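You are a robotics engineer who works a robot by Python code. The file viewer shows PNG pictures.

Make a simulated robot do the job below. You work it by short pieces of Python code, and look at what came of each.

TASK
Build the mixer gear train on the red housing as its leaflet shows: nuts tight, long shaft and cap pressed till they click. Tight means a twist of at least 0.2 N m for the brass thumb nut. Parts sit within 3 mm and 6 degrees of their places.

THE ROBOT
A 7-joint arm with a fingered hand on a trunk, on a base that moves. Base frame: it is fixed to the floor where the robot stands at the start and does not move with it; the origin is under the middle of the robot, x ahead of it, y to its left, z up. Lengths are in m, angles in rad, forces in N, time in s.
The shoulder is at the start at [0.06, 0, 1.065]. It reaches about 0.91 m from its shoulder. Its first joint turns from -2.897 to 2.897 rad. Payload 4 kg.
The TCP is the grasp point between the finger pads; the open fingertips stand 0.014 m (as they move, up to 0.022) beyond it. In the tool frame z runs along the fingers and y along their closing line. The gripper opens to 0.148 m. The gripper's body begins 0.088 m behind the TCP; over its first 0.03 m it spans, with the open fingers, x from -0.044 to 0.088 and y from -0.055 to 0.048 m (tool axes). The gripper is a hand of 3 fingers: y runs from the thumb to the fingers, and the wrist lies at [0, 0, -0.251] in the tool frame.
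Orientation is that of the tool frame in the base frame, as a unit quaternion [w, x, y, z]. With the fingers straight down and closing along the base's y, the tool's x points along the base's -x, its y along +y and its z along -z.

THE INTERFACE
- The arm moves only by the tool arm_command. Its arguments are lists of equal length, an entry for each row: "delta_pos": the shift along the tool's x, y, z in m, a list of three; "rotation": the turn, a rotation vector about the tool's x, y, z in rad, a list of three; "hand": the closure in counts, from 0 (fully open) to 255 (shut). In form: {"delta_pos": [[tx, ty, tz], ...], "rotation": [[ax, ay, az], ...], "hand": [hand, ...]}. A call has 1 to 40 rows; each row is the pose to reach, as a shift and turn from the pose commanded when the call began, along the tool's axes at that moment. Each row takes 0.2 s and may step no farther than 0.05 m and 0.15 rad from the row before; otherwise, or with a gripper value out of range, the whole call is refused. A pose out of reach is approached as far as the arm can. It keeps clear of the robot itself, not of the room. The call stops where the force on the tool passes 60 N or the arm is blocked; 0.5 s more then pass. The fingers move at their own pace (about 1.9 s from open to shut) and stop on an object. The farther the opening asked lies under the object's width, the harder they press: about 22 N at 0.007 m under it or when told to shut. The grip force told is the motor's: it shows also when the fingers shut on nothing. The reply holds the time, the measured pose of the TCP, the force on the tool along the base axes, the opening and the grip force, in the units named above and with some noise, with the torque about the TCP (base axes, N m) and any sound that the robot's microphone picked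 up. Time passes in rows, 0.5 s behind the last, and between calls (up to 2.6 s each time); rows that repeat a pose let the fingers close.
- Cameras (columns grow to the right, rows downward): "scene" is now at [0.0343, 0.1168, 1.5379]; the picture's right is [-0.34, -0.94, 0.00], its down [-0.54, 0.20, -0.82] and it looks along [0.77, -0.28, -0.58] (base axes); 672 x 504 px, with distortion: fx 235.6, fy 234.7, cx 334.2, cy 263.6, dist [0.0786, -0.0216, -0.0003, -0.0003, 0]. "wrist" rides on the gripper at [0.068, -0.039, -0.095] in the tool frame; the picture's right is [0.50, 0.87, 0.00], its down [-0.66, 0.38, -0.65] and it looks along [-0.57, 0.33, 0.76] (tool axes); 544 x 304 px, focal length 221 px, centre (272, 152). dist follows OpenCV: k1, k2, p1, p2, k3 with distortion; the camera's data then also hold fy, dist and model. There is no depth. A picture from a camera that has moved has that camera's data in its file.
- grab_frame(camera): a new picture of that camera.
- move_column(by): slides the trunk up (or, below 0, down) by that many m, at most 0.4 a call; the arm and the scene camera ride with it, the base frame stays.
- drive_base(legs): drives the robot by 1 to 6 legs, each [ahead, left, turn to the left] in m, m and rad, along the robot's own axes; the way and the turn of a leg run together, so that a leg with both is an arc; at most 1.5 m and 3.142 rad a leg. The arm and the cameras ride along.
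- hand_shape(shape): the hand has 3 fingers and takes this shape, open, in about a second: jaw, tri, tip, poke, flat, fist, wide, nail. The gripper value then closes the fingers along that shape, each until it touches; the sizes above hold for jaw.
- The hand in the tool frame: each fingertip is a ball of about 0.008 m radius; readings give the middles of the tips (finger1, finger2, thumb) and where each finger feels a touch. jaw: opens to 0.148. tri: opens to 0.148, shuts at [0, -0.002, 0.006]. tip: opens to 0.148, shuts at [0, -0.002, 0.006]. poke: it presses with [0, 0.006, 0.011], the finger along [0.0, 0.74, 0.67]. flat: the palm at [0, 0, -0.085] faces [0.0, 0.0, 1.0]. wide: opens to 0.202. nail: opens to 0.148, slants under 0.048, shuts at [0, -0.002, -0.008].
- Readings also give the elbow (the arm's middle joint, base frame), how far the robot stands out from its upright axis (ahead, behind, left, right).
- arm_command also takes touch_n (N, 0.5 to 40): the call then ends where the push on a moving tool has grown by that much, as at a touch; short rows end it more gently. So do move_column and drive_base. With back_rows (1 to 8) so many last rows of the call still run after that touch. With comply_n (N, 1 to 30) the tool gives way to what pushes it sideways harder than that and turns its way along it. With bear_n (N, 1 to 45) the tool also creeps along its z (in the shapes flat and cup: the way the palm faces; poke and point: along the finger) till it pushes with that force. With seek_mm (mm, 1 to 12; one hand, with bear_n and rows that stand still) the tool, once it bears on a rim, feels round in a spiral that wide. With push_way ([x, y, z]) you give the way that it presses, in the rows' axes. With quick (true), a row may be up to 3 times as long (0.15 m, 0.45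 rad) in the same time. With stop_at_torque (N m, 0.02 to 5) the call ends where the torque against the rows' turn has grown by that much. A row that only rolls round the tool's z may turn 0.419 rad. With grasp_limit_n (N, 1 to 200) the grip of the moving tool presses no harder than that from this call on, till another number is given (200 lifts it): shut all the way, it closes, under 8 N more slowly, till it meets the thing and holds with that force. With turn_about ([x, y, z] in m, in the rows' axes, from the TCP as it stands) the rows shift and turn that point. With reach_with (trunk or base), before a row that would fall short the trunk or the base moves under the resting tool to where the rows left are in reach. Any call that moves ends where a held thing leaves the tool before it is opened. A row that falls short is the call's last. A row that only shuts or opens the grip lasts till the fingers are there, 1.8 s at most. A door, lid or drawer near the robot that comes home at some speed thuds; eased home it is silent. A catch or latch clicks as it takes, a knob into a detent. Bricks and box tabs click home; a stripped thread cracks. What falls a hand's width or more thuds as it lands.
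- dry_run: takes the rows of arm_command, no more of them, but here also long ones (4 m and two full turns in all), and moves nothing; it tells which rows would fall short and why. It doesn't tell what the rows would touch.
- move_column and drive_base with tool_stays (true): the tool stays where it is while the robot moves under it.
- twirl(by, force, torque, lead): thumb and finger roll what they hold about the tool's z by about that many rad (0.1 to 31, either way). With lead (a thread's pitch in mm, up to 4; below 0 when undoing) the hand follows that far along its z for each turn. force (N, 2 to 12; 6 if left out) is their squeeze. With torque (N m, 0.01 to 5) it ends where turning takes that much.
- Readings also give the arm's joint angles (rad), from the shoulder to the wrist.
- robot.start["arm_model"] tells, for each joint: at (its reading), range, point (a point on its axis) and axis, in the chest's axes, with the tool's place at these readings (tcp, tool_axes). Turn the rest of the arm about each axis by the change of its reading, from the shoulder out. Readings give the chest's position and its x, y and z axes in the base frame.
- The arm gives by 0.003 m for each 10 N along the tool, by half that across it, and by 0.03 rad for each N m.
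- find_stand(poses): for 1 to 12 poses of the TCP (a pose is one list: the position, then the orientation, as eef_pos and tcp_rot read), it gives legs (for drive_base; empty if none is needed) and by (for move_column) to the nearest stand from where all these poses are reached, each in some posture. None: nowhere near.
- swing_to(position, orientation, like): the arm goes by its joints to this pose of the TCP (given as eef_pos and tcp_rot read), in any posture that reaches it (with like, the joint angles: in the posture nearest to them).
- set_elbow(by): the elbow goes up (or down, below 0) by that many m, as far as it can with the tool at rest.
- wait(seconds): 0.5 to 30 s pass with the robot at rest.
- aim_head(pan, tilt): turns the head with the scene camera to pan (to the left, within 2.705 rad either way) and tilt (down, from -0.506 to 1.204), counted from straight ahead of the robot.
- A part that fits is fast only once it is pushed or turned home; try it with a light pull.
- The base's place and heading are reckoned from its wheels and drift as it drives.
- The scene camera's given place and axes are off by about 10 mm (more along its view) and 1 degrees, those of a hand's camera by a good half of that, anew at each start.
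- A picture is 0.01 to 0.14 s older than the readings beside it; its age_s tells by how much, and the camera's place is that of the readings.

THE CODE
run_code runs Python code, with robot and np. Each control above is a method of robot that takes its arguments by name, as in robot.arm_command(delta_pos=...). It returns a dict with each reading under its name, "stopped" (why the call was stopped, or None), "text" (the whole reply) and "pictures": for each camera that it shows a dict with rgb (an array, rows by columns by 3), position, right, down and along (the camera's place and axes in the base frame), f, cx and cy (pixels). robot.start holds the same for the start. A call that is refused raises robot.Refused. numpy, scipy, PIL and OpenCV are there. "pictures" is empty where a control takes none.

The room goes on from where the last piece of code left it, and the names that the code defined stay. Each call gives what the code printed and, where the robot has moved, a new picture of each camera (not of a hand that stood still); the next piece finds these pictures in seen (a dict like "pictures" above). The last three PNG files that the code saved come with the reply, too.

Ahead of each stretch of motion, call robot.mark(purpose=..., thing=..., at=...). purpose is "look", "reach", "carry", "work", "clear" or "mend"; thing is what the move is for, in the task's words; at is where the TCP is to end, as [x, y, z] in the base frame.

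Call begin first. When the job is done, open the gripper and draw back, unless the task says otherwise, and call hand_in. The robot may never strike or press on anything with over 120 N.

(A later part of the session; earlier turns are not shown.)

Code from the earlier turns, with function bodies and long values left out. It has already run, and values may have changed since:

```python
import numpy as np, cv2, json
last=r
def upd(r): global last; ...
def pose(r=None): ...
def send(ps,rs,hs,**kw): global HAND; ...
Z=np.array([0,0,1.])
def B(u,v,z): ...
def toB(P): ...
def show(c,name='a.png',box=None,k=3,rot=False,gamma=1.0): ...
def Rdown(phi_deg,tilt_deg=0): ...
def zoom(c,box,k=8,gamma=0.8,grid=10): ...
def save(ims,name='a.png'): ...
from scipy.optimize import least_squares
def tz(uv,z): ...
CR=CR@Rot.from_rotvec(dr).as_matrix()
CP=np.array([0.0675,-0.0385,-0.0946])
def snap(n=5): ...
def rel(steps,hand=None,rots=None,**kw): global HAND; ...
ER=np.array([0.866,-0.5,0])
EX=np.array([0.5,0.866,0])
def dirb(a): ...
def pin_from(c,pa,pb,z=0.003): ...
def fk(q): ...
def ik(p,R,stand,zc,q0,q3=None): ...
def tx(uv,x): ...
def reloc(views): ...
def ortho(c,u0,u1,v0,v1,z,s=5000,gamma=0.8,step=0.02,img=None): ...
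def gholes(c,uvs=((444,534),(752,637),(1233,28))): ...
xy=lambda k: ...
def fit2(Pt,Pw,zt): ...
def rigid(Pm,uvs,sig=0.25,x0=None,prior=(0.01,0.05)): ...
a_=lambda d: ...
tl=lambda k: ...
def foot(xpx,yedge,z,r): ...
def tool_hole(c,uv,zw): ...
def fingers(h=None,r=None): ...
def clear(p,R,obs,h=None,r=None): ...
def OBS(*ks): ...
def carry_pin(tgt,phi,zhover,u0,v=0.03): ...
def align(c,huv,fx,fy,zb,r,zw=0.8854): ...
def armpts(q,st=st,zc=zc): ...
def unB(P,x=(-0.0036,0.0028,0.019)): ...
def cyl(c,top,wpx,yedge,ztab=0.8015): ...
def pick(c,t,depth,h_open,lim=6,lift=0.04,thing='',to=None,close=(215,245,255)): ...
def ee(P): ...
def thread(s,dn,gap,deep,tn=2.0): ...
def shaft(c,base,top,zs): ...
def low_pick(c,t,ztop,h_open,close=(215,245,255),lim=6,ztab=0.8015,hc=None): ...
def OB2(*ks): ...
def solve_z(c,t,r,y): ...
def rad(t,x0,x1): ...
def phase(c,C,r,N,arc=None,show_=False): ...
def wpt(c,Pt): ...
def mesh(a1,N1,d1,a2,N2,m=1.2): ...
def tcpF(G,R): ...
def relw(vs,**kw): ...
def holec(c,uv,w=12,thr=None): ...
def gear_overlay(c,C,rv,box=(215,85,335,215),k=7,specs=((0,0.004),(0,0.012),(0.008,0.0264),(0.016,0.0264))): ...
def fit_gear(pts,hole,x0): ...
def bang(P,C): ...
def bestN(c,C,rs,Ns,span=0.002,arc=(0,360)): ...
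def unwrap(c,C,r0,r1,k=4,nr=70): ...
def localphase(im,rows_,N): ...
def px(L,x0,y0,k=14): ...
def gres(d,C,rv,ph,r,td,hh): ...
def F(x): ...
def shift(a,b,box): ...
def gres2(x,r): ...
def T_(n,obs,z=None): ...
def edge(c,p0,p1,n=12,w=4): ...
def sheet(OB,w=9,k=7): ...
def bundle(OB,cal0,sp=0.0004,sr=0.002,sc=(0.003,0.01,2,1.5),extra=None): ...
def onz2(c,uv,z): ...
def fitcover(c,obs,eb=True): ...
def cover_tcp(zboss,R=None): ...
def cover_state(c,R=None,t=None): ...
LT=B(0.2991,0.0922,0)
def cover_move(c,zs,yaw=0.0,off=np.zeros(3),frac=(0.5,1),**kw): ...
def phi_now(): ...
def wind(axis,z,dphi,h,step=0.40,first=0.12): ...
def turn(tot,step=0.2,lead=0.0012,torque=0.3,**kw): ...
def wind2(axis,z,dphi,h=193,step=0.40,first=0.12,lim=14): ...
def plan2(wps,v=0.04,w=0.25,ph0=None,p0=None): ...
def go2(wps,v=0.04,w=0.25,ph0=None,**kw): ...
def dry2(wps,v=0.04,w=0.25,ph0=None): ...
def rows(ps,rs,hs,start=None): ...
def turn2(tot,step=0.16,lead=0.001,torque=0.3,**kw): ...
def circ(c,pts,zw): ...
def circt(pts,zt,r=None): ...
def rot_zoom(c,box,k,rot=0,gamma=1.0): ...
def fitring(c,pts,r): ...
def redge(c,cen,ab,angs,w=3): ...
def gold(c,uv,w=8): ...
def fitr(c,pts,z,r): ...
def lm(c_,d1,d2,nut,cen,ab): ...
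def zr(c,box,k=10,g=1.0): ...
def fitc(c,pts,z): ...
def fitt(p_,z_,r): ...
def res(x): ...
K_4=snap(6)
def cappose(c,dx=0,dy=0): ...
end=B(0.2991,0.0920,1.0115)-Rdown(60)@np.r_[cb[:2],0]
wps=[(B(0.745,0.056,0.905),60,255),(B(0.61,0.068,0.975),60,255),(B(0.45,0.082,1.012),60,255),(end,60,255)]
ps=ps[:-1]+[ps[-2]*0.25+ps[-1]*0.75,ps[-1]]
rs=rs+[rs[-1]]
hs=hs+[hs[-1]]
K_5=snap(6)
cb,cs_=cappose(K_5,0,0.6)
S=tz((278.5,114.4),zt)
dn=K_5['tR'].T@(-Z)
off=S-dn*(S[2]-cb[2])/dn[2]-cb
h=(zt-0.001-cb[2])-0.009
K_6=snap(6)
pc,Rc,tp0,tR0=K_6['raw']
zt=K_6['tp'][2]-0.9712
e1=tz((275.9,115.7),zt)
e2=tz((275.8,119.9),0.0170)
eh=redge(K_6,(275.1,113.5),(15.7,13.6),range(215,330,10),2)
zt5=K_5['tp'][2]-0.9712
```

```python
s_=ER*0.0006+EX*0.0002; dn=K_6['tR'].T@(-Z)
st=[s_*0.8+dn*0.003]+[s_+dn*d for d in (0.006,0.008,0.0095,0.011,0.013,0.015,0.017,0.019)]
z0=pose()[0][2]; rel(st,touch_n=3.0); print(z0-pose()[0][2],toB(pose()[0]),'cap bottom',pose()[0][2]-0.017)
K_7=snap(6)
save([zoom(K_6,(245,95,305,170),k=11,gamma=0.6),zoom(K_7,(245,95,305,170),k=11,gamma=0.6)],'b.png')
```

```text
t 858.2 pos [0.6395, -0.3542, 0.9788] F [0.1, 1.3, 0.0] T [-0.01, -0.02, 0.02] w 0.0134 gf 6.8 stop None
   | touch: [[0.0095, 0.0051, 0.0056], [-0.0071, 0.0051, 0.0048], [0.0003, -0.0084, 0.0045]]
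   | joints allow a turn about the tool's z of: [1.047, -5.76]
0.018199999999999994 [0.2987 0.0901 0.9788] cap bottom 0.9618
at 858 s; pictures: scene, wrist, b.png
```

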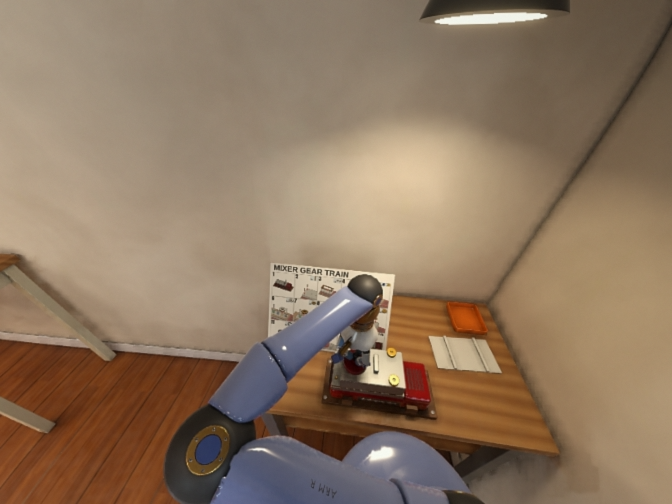

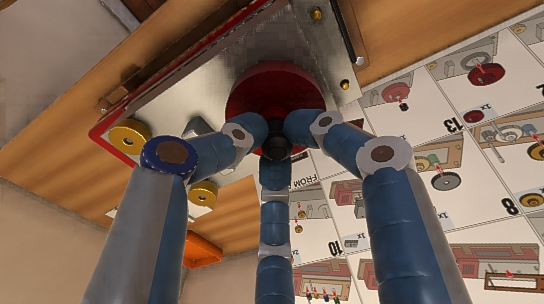

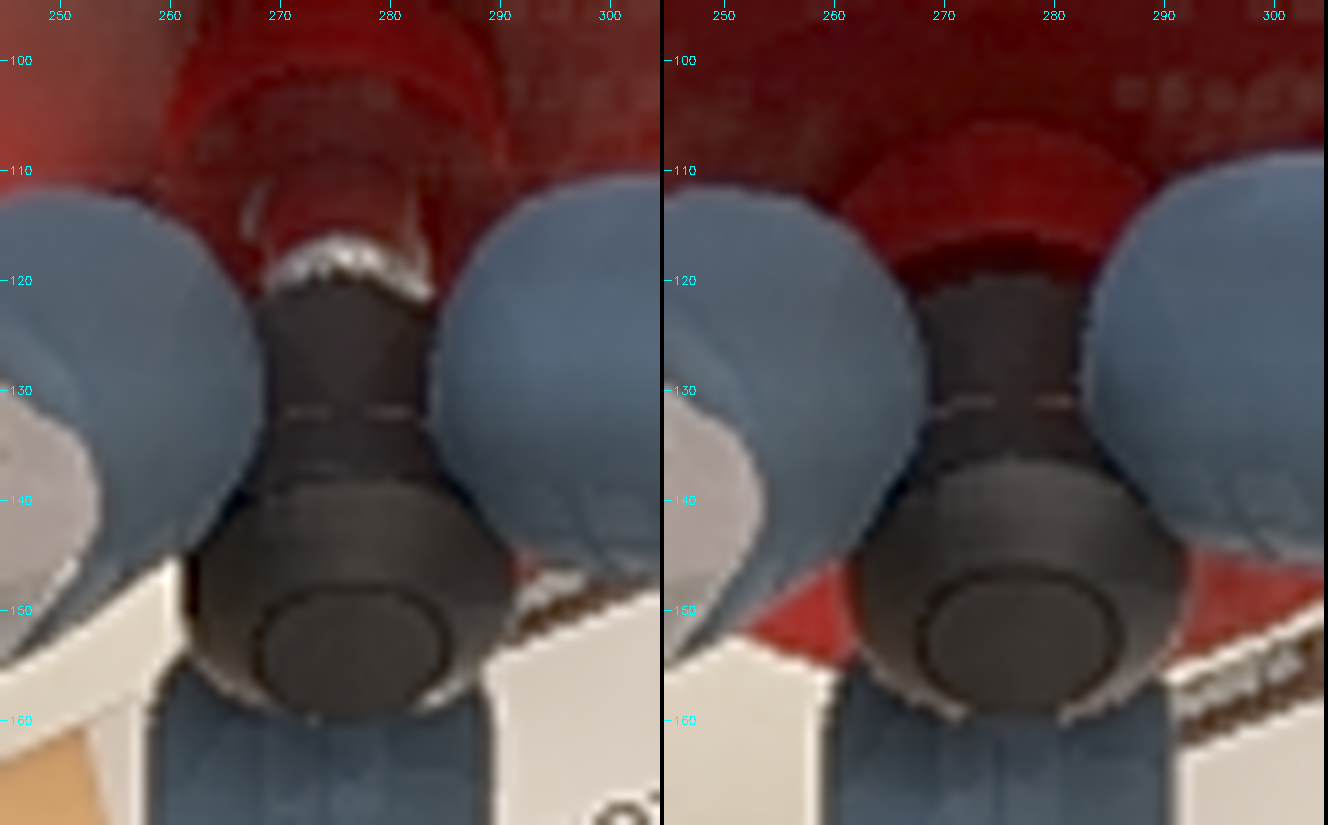

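```python
robot.mark(purpose='work',thing='cap',at=[float(x) for x in LT+Z*0.977])
s_=K_7['tR'].T@np.array([0,0.0004,0]); dn=K_7['tR'].T@(-Z)
z0=pose()[0][2]; r=rel([s_]+[s_+dn*d for d in (0.001,0.0022,0.0034,0.0046,0.0058,0.007,0.008)],grasp_limit_n=22,touch_n=20.0); print(z0-pose()[0][2],toB(pose()[0]))
K_8=snap(6)
save([zoom(K_7,(245,95,305,170),k=11,gamma=0.6),zoom(K_8,(245,95,305,170),k=11,gamma=0.6)],'b.png')
```

```text
t 860.0 pos [0.64, -0.3534, 0.9746] F [-1.5, -0.2, 12.1] T [0.0, 0.0, 0.01] w 0.015 gf 22.0 stop None
   | touch: [[0.0082, 0.0048, 0.0034], [-0.0073, 0.0044, 0.0027], [0.0006, -0.0069, 0.0039]]
   | joints allow a turn about the tool's z of: [1.047, -5.76]
   | heard: snap
0.0041999999999999815 [0.2988 0.091  0.9746]
at 860 s; pictures: scene, wrist, b.png
```

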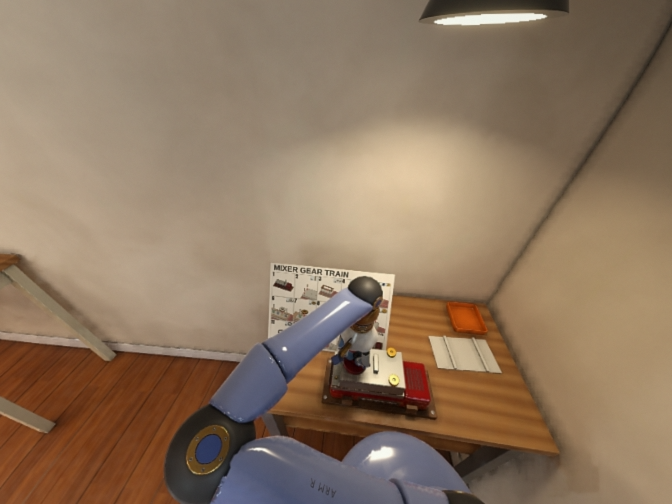

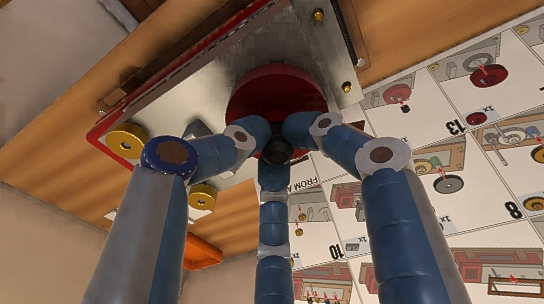

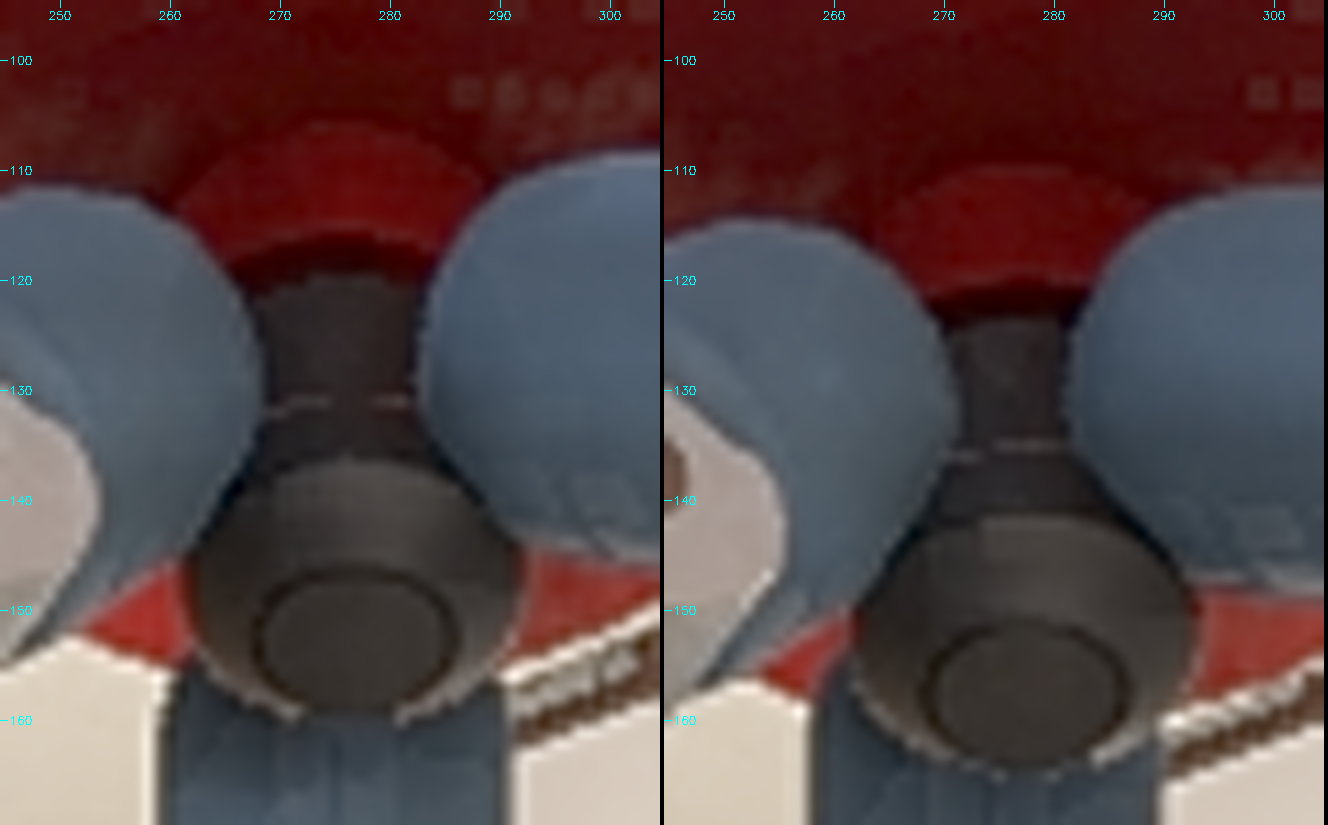

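```python
z0=pose()[0][2]; r=rel([-dn*d for d in (0.003,0.006,0.008,0.009,0.009)]); print(pose()[0][2]-z0,toB(pose()[0]))
K_9=snap(6)
save([zoom(K_8,(245,95,305,170),k=11,gamma=0.6),zoom(K_9,(245,95,305,170),k=11,gamma=0.6)],'b.png')
```

```text
t 861.6 pos [0.6398, -0.3534, 0.9784] F [0.7, 0.1, 0.0] T [0.01, 0.01, 0.02] w 0.0148 gf 22.3 stop None
   | touch: [[0.0076, 0.0057, 0.0043], [-0.0076, 0.0043, 0.0024], [0.0005, -0.0071, 0.0046]]
   | joints allow a turn about the tool's z of: [1.047, -5.76]
   | heard: pop
0.0038000000000000256 [0.2986 0.0909 0.9784]
at 862 s; pictures: scene, wrist, b.png
```

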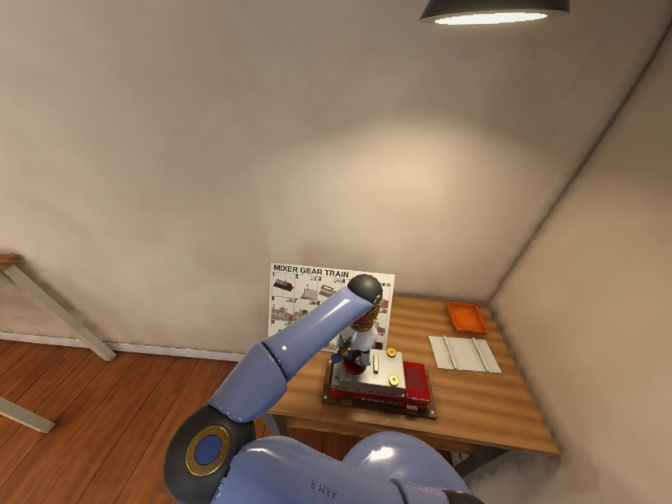

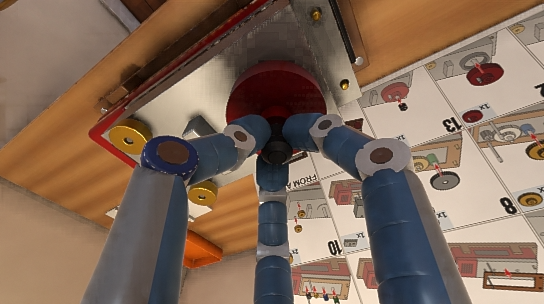

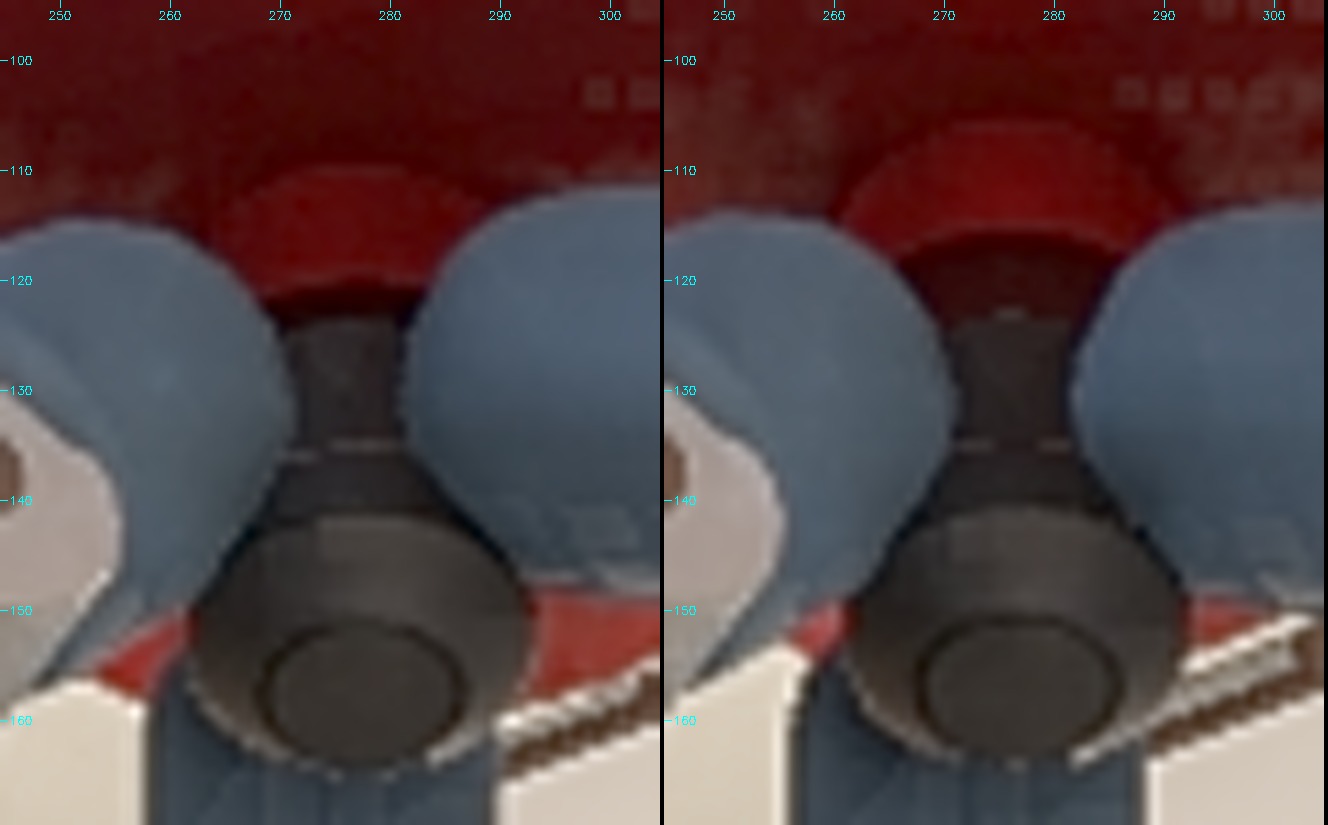

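```python
r=robot.wait(seconds=2.0); print(r['text']); upd(r)
K_10=snap(10)
save([zoom(K_10,(255,100,297,140),k=22,gamma=0.45)],'b.png')
show(K_10,'a.png',box=(440,90,544,200),k=8,rot=True)
```

```text
t: 863.6
eef_pos: [0.6398, -0.3535, 0.9783]
tcp_rot: [-0.001, -0.042, 0.999, 0.001]
ft_force: [-0.7, -0.1, 0.1]
mean force: [0.02, -0.09, -0.05]
torque: [0.02, -0.01, -0.02]
gripper_width: 0.0148
gripper_force: 22.0
shape: tip
fingertips: [[0.012, 0.0074, 0.0037], [-0.0125, 0.0067, 0.0034], [0.0006, -0.012, 0.0049]]
touch: [[0.0074, 0.0051, 0.0036], [-0.0082, 0.0051, 0.003], [-0.0002, -0.007, 0.0037]]
joint angles: [-1.583, 1.271, -1.768, 2.206, -1.925, -1.546, 1.962]
elbow: [0.3691, -0.5316, 1.2262]
trunk travel left (down, up): [-0.554, 0.036]
robot x, y, heading: [0.6168, -0.7558, 1.126]
stands out: [0.426, 0.333, 0.399, 0.327]
chest position: [0.6184, -0.7528, 1.1185]
chest axes: [[0.4291, 0.9033, 0.0], [-0.9033, 0.4291, -0.0002], [-0.0002, 0.0001, 1.0]]
head pan, tilt: [0.148, 0.698]
at 864 s; pictures: scene, wrist, b.png, a.png
```

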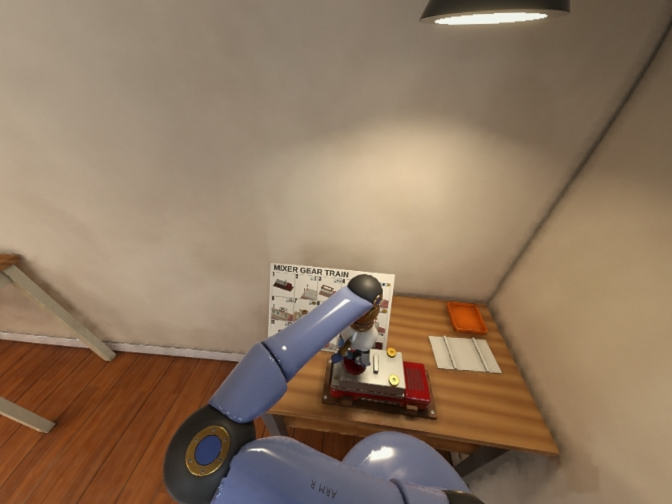

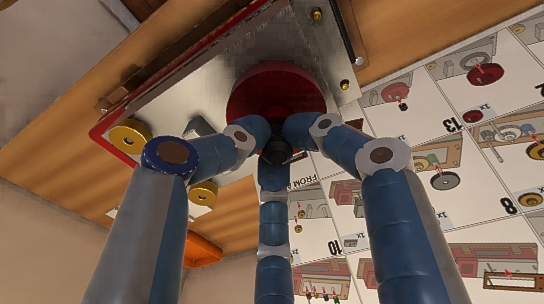

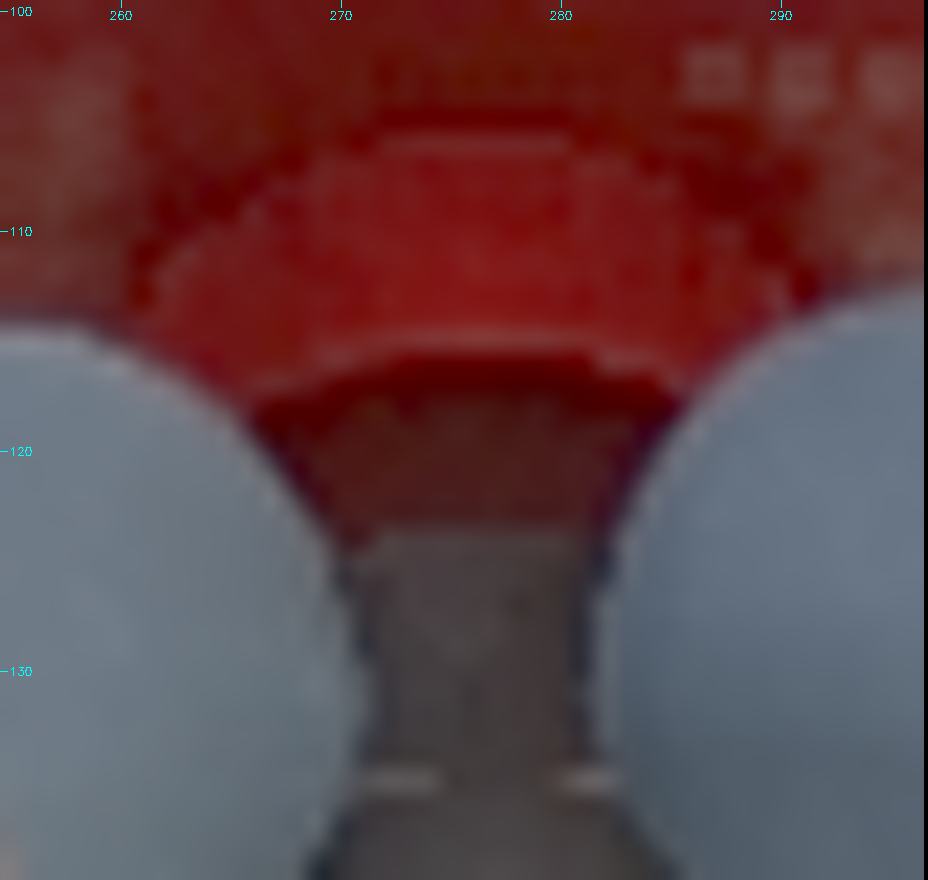

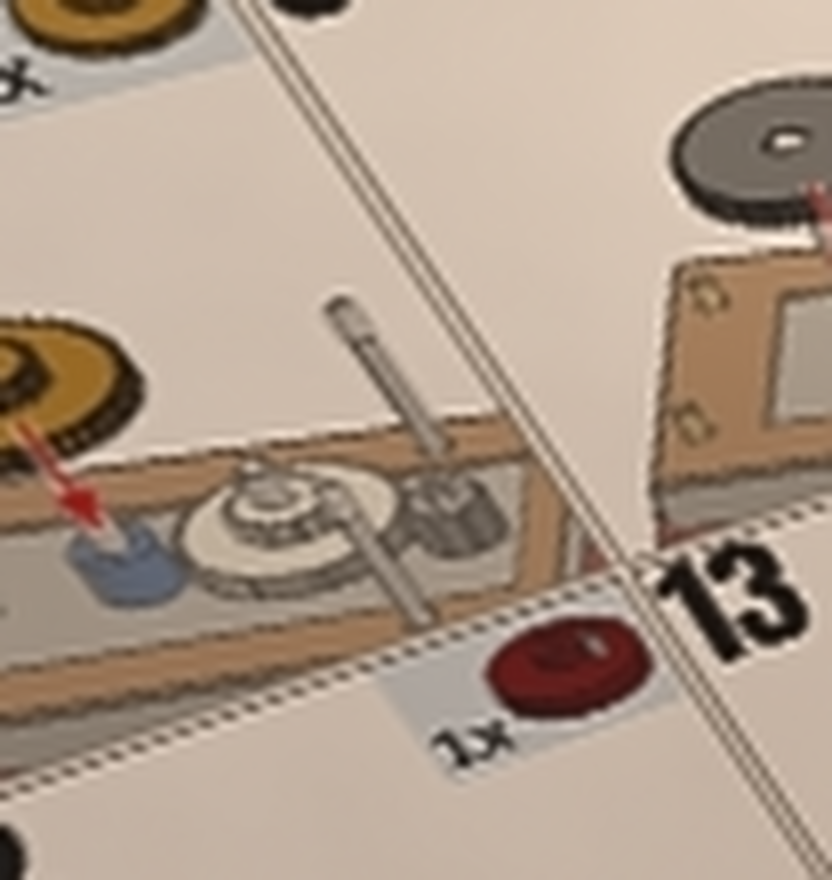

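```python
robot.mark(purpose='mend',thing='cap',at=[float(x) for x in LT+Z*0.991])
dn=K_10['tR'].T@(-Z)
z0=pose()[0][2]; r=rel([-dn*d for d in (0.003,0.007,0.011,0.013)],touch_n=3.0); print(pose()[0][2]-z0,toB(pose()[0]))
K_11=snap(8)
save([zoom(K_6,(245,90,305,170),k=11,gamma=0.6),zoom(K_11,(245,90,305,170),k=11,gamma=0.6)],'b.png')
```

```text
t 864.8 pos [0.6415, -0.3534, 0.9928] F [0.5, 0.6, -0.3] T [0.0, 0.02, -0.01] w 0.0148 gf 22.3 stop None
   | touch: [[0.0075, 0.0049, 0.0039], [-0.0086, 0.006, 0.0049], [0.0, -0.0072, 0.0047]]
   | joints allow a turn about the tool's z of: [1.047, -5.76]
0.014500000000000068 [0.3001 0.0916 0.9928]
at 865 s; pictures: scene, wrist, b.png
```

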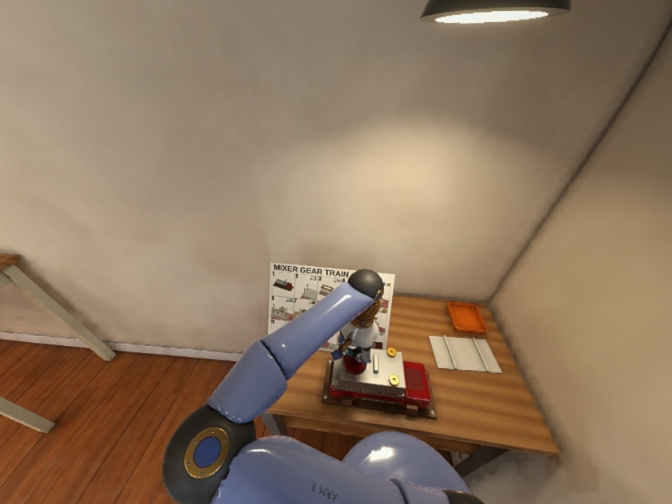

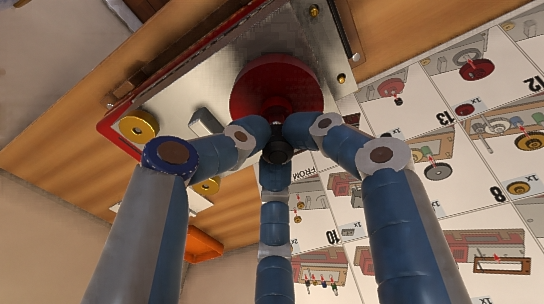

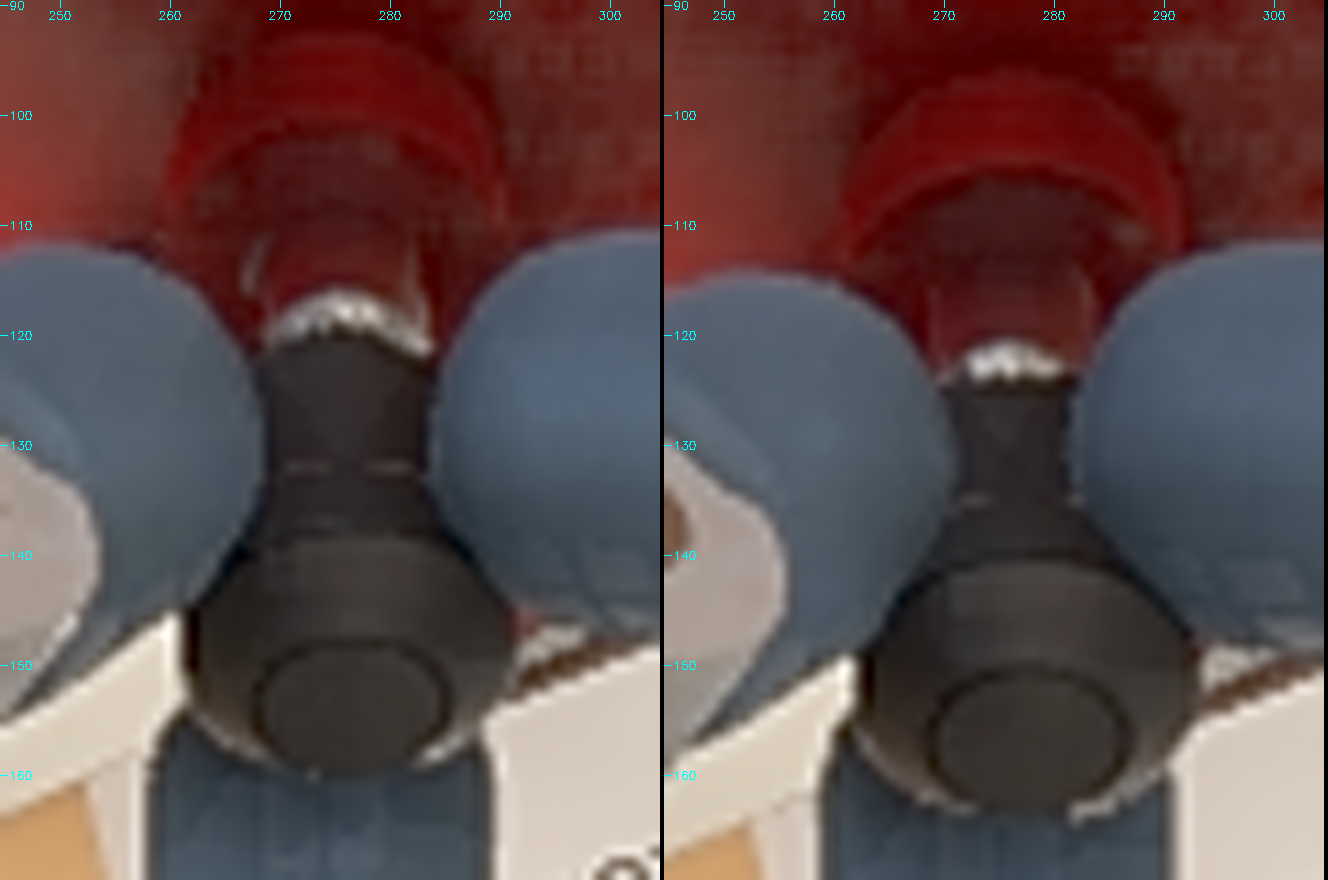

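```python
e1=tz((276.3,120.2),K_11['tp'][2]-0.9712)-ER*0.0051; e2=tz((276.5,124.0),0.0135)-ER*0.0086; print(ee(e1),ee(e2))
s_=np.r_[(e1-e2)[:2],0]*0.5; dn=K_11['tR'].T@(-Z)
st=[s_+dn*d for d in (0.003,0.006,0.008,0.011,0.014,0.016,0.0175,0.019)]
z0=pose()[0][2]; rel(st,touch_n=3.0); print(z0-pose()[0][2],toB(pose()[0]),'cap bottom',pose()[0][2]-0.0135)
K_12=snap(6)
save([zoom(K_8,(245,95,305,170),k=11,gamma=0.6),zoom(K_12,(245,95,305,170),k=11,gamma=0.6)],'b.png')
```

```text
ER 0.24 EX 1.13 z 20.80 ER -1.21 EX 1.10 z 13.50
t 866.4 pos [0.6395, -0.3541, 0.9838] F [-0.8, -1.2, 0.4] T [0.02, 0.0, -0.01] w 0.0136 gf 22.0 stop stopped in row 5: the force on the tool changed by as much as was asked; the commanded pose now lies on the row's line, as far along as the tool got
   | touch: [[0.0071, 0.0057, 0.0042], [-0.0082, 0.006, 0.0043], [0.0001, -0.0069, 0.0041]]
   | joints allow a turn about the tool's z of: [1.047, -5.76]
   | stopped in row 5: the force on the tool changed by as much as was asked; the commanded pose now lies on the row's line, as far along as the tool got
0.009000000000000008 [0.2986 0.0902 0.9838] cap bottom 0.9703
at 866 s; pictures: scene, wrist, b.png
```

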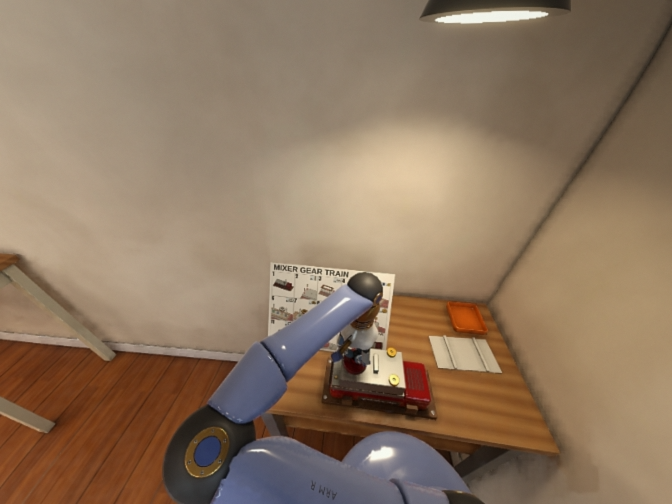

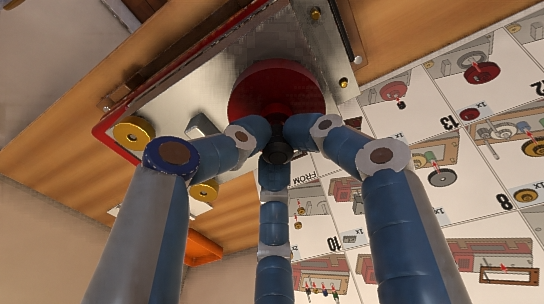

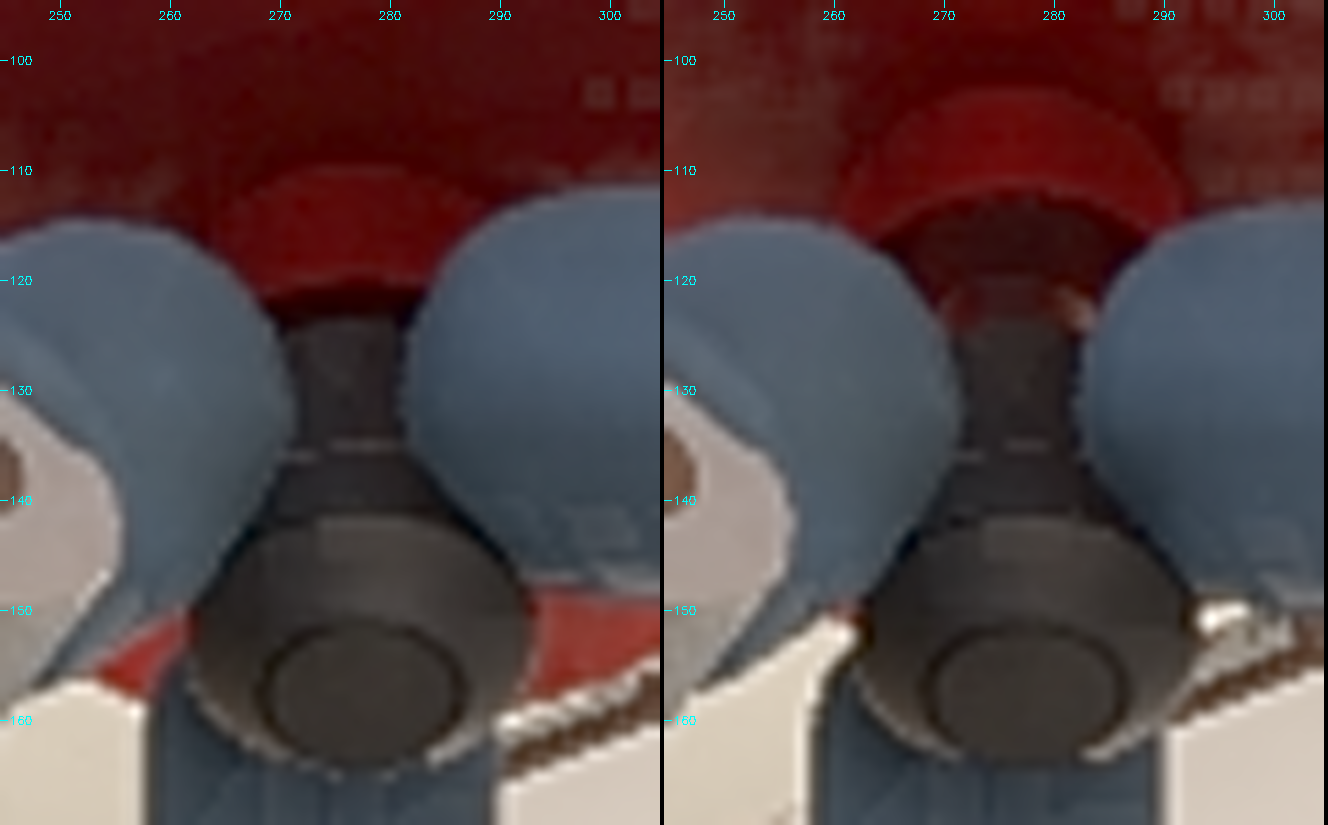

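```python
robot.mark(purpose='work',thing='cap',at=[float(x) for x in LT+Z*0.9746])
dn=K_12['tR'].T@(-Z)
z0=pose()[0][2]; r=rel([dn*d for d in (0.002,0.0045,0.007,0.009,0.0105,0.012,0.013,0.014)],touch_n=14.0); print(z0-pose()[0][2],toB(pose()[0]))
K_13=snap(6)
save([zoom(K_8,(245,95,305,170),k=11,gamma=0.6),zoom(K_13,(245,95,305,170),k=11,gamma=0.6)],'b.png')
```

```text
t 868.2 pos [0.6395, -0.3538, 0.9746] F [-0.4, -1.6, 11.7] T [0.03, 0.0, 0.0] w 0.0142 gf 22.2 stop None
   | touch: [[0.0074, 0.0059, 0.0039], [-0.0086, 0.0053, 0.004], [0.0002, -0.0059, 0.0034]]
   | joints allow a turn about the tool's z of: [1.047, -5.76]
   | heard: snap
0.009199999999999986 [0.2985 0.0904 0.9746]
at 868 s; pictures: scene, wrist, b.png
```

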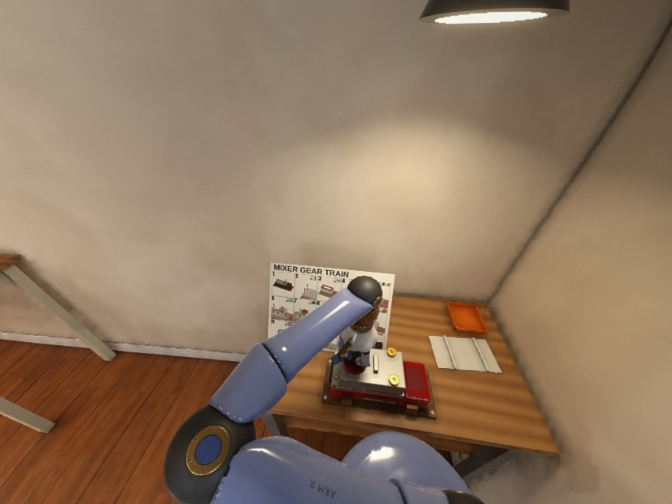

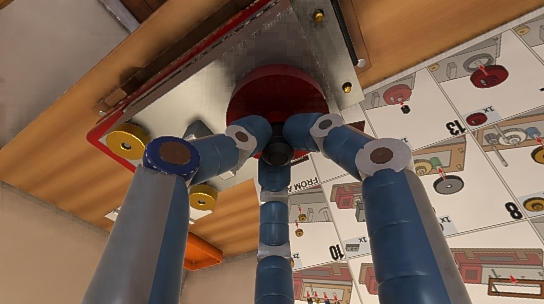

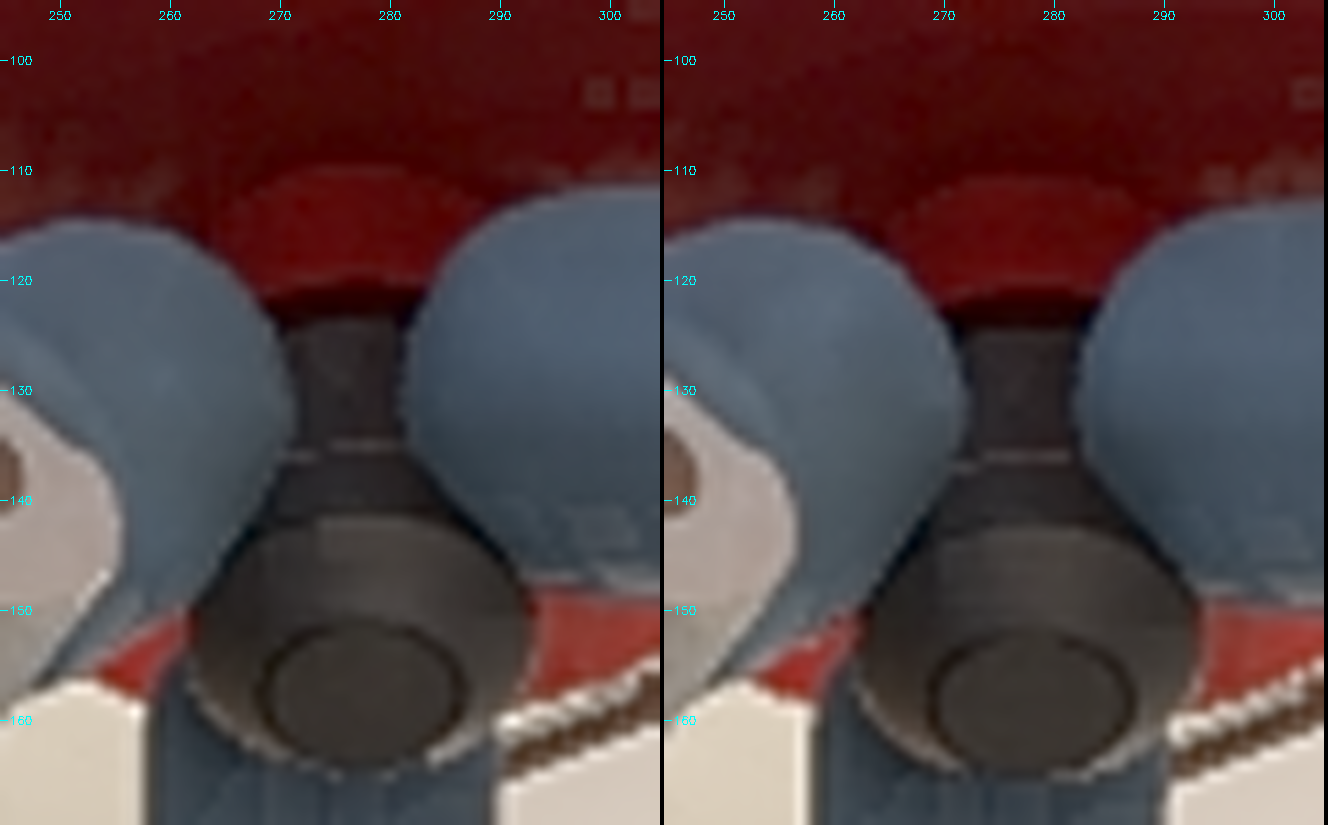

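```python
r=rel([-dn*d for d in (0.002,0.0038,0.0042,0.0042)])
Fz=r['mean force'][2] if 'mean force' in r else r.get('mean_force',r['ft_force'])[2]
print([k for k in r.keys()],Fz)
```

```text
t 869.1 pos [0.6399, -0.3545, 0.9757] F [1.2, -0.4, 1.5] T [0.01, -0.03, 0.0] w 0.0134 gf 22.6 stop None
   | touch: [[0.0088, 0.0056, 0.0037], [-0.0065, 0.0062, 0.0045], [-0.0007, -0.0058, 0.0045]]
   | joints allow a turn about the tool's z of: [1.047, -5.76]
['stopped', 'text', 't', 'eef_pos', 'tcp_rot', 'ft_force', 'torque', 'gripper_width', 'gripper_force', 'shape', 'fingertips', 'touch', 'joint angles', 'elbow', "joints allow a turn about the tool's z of", 'trunk travel left (down, up)', 'robot x, y, heading', 'stands out', 'chest position', 'chest axes', 'head pan, tilt', 'pictures'] 1.5
at 869 s; pictures: scene, wrist
```

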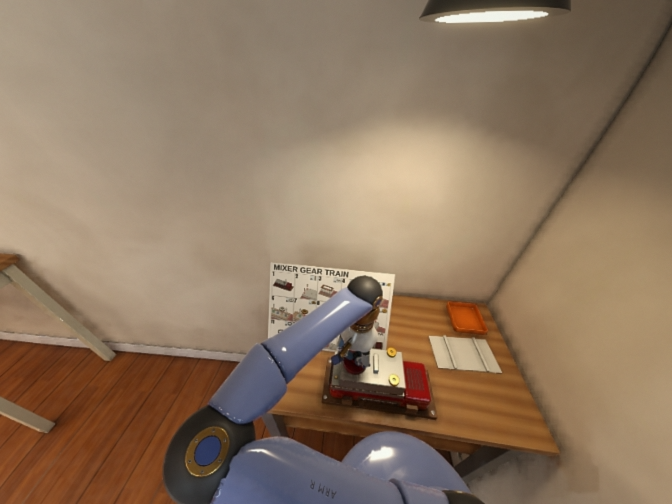

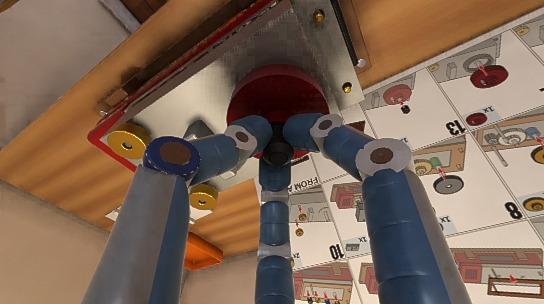

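```python
r=rel([-dn*d for d in (0.001,0.0015,0.0015,0.0015)])
K_14=snap(6)
save([zoom(K_13,(245,95,305,170),k=11,gamma=0.6),zoom(K_14,(245,95,305,170),k=11,gamma=0.6)],'b.png')
```

```text
t 870.0 pos [0.64, -0.3542, 0.976] F [0.3, -0.8, -2.5] T [-0.03, -0.01, -0.03] w 0.0134 gf 22.3 stop None
   | mean force: [-0.01, -1.71, -2.12]
   | touch: [[0.008, 0.0057, 0.0038], [-0.0076, 0.0061, 0.0037], [-0.0006, -0.0068, 0.004]]
   | joints allow a turn about the tool's z of: [1.047, -5.76]
at 870 s; pictures: scene, wrist, b.png
```

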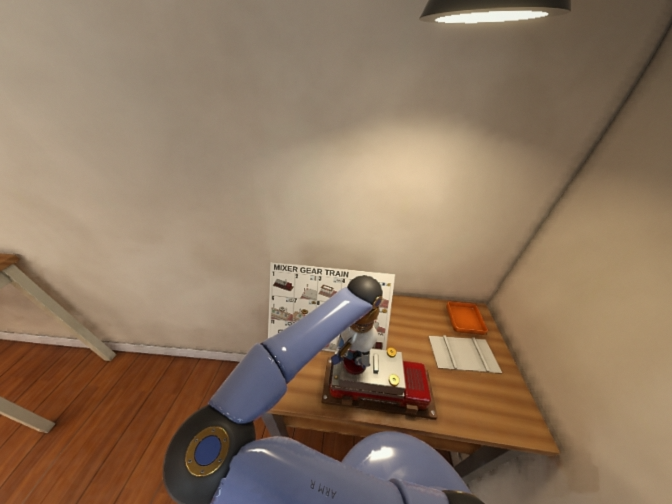

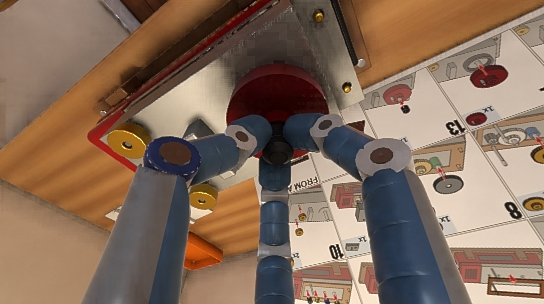

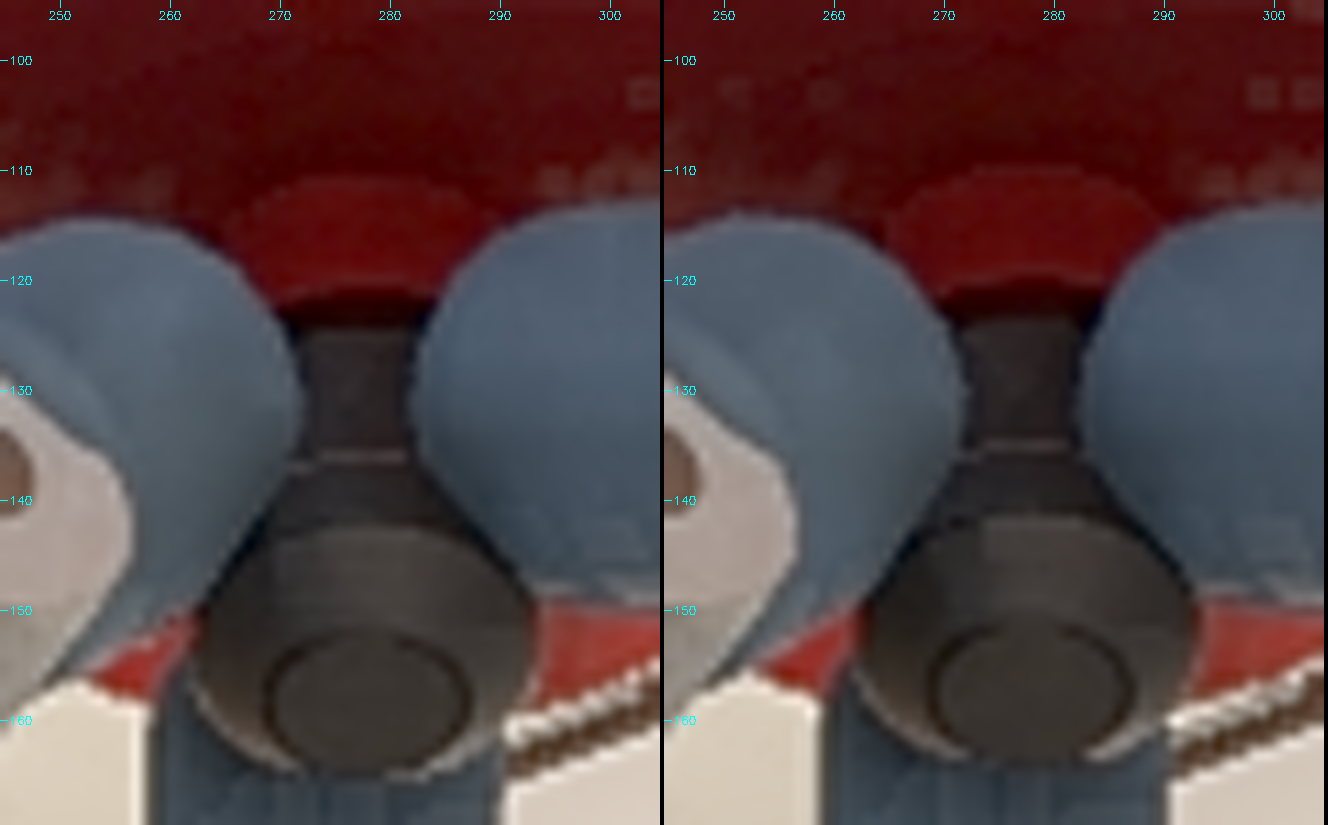

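```python
robot.mark(purpose='clear',thing='cap',at=[float(x) for x in B(0.2987,0.0905,1.02)])
r=rel([dn*0.001,dn*0.001,dn*0.001,dn*-0.008,dn*-0.025,dn*-0.042],hand=[255,215,195,180,160,140])
K_15=snap(8); print(toB(pose()[0]),last['fingertips'])
show(K_15,'a.png',k=2); save(zoom(K_15,(225,40,330,150),k=9,gamma=0.6),'b.png')
```

```text
t 872.9 pos [0.6402, -0.3552, 1.0181] F [-0.3, 0.0, 0.2] T [-0.01, 0.02, -0.01] w 0.0653 gf 0.0 stop None
   | joints allow a turn about the tool's z of: [1.047, -5.76]
[0.2997 0.0895 1.0181] [[0.0348, 0.0195, 0.006], [-0.0346, 0.0204, 0.0061], [0.0011, -0.0404, 0.0063]]
at 873 s; pictures: scene, wrist, a.png, b.png
```

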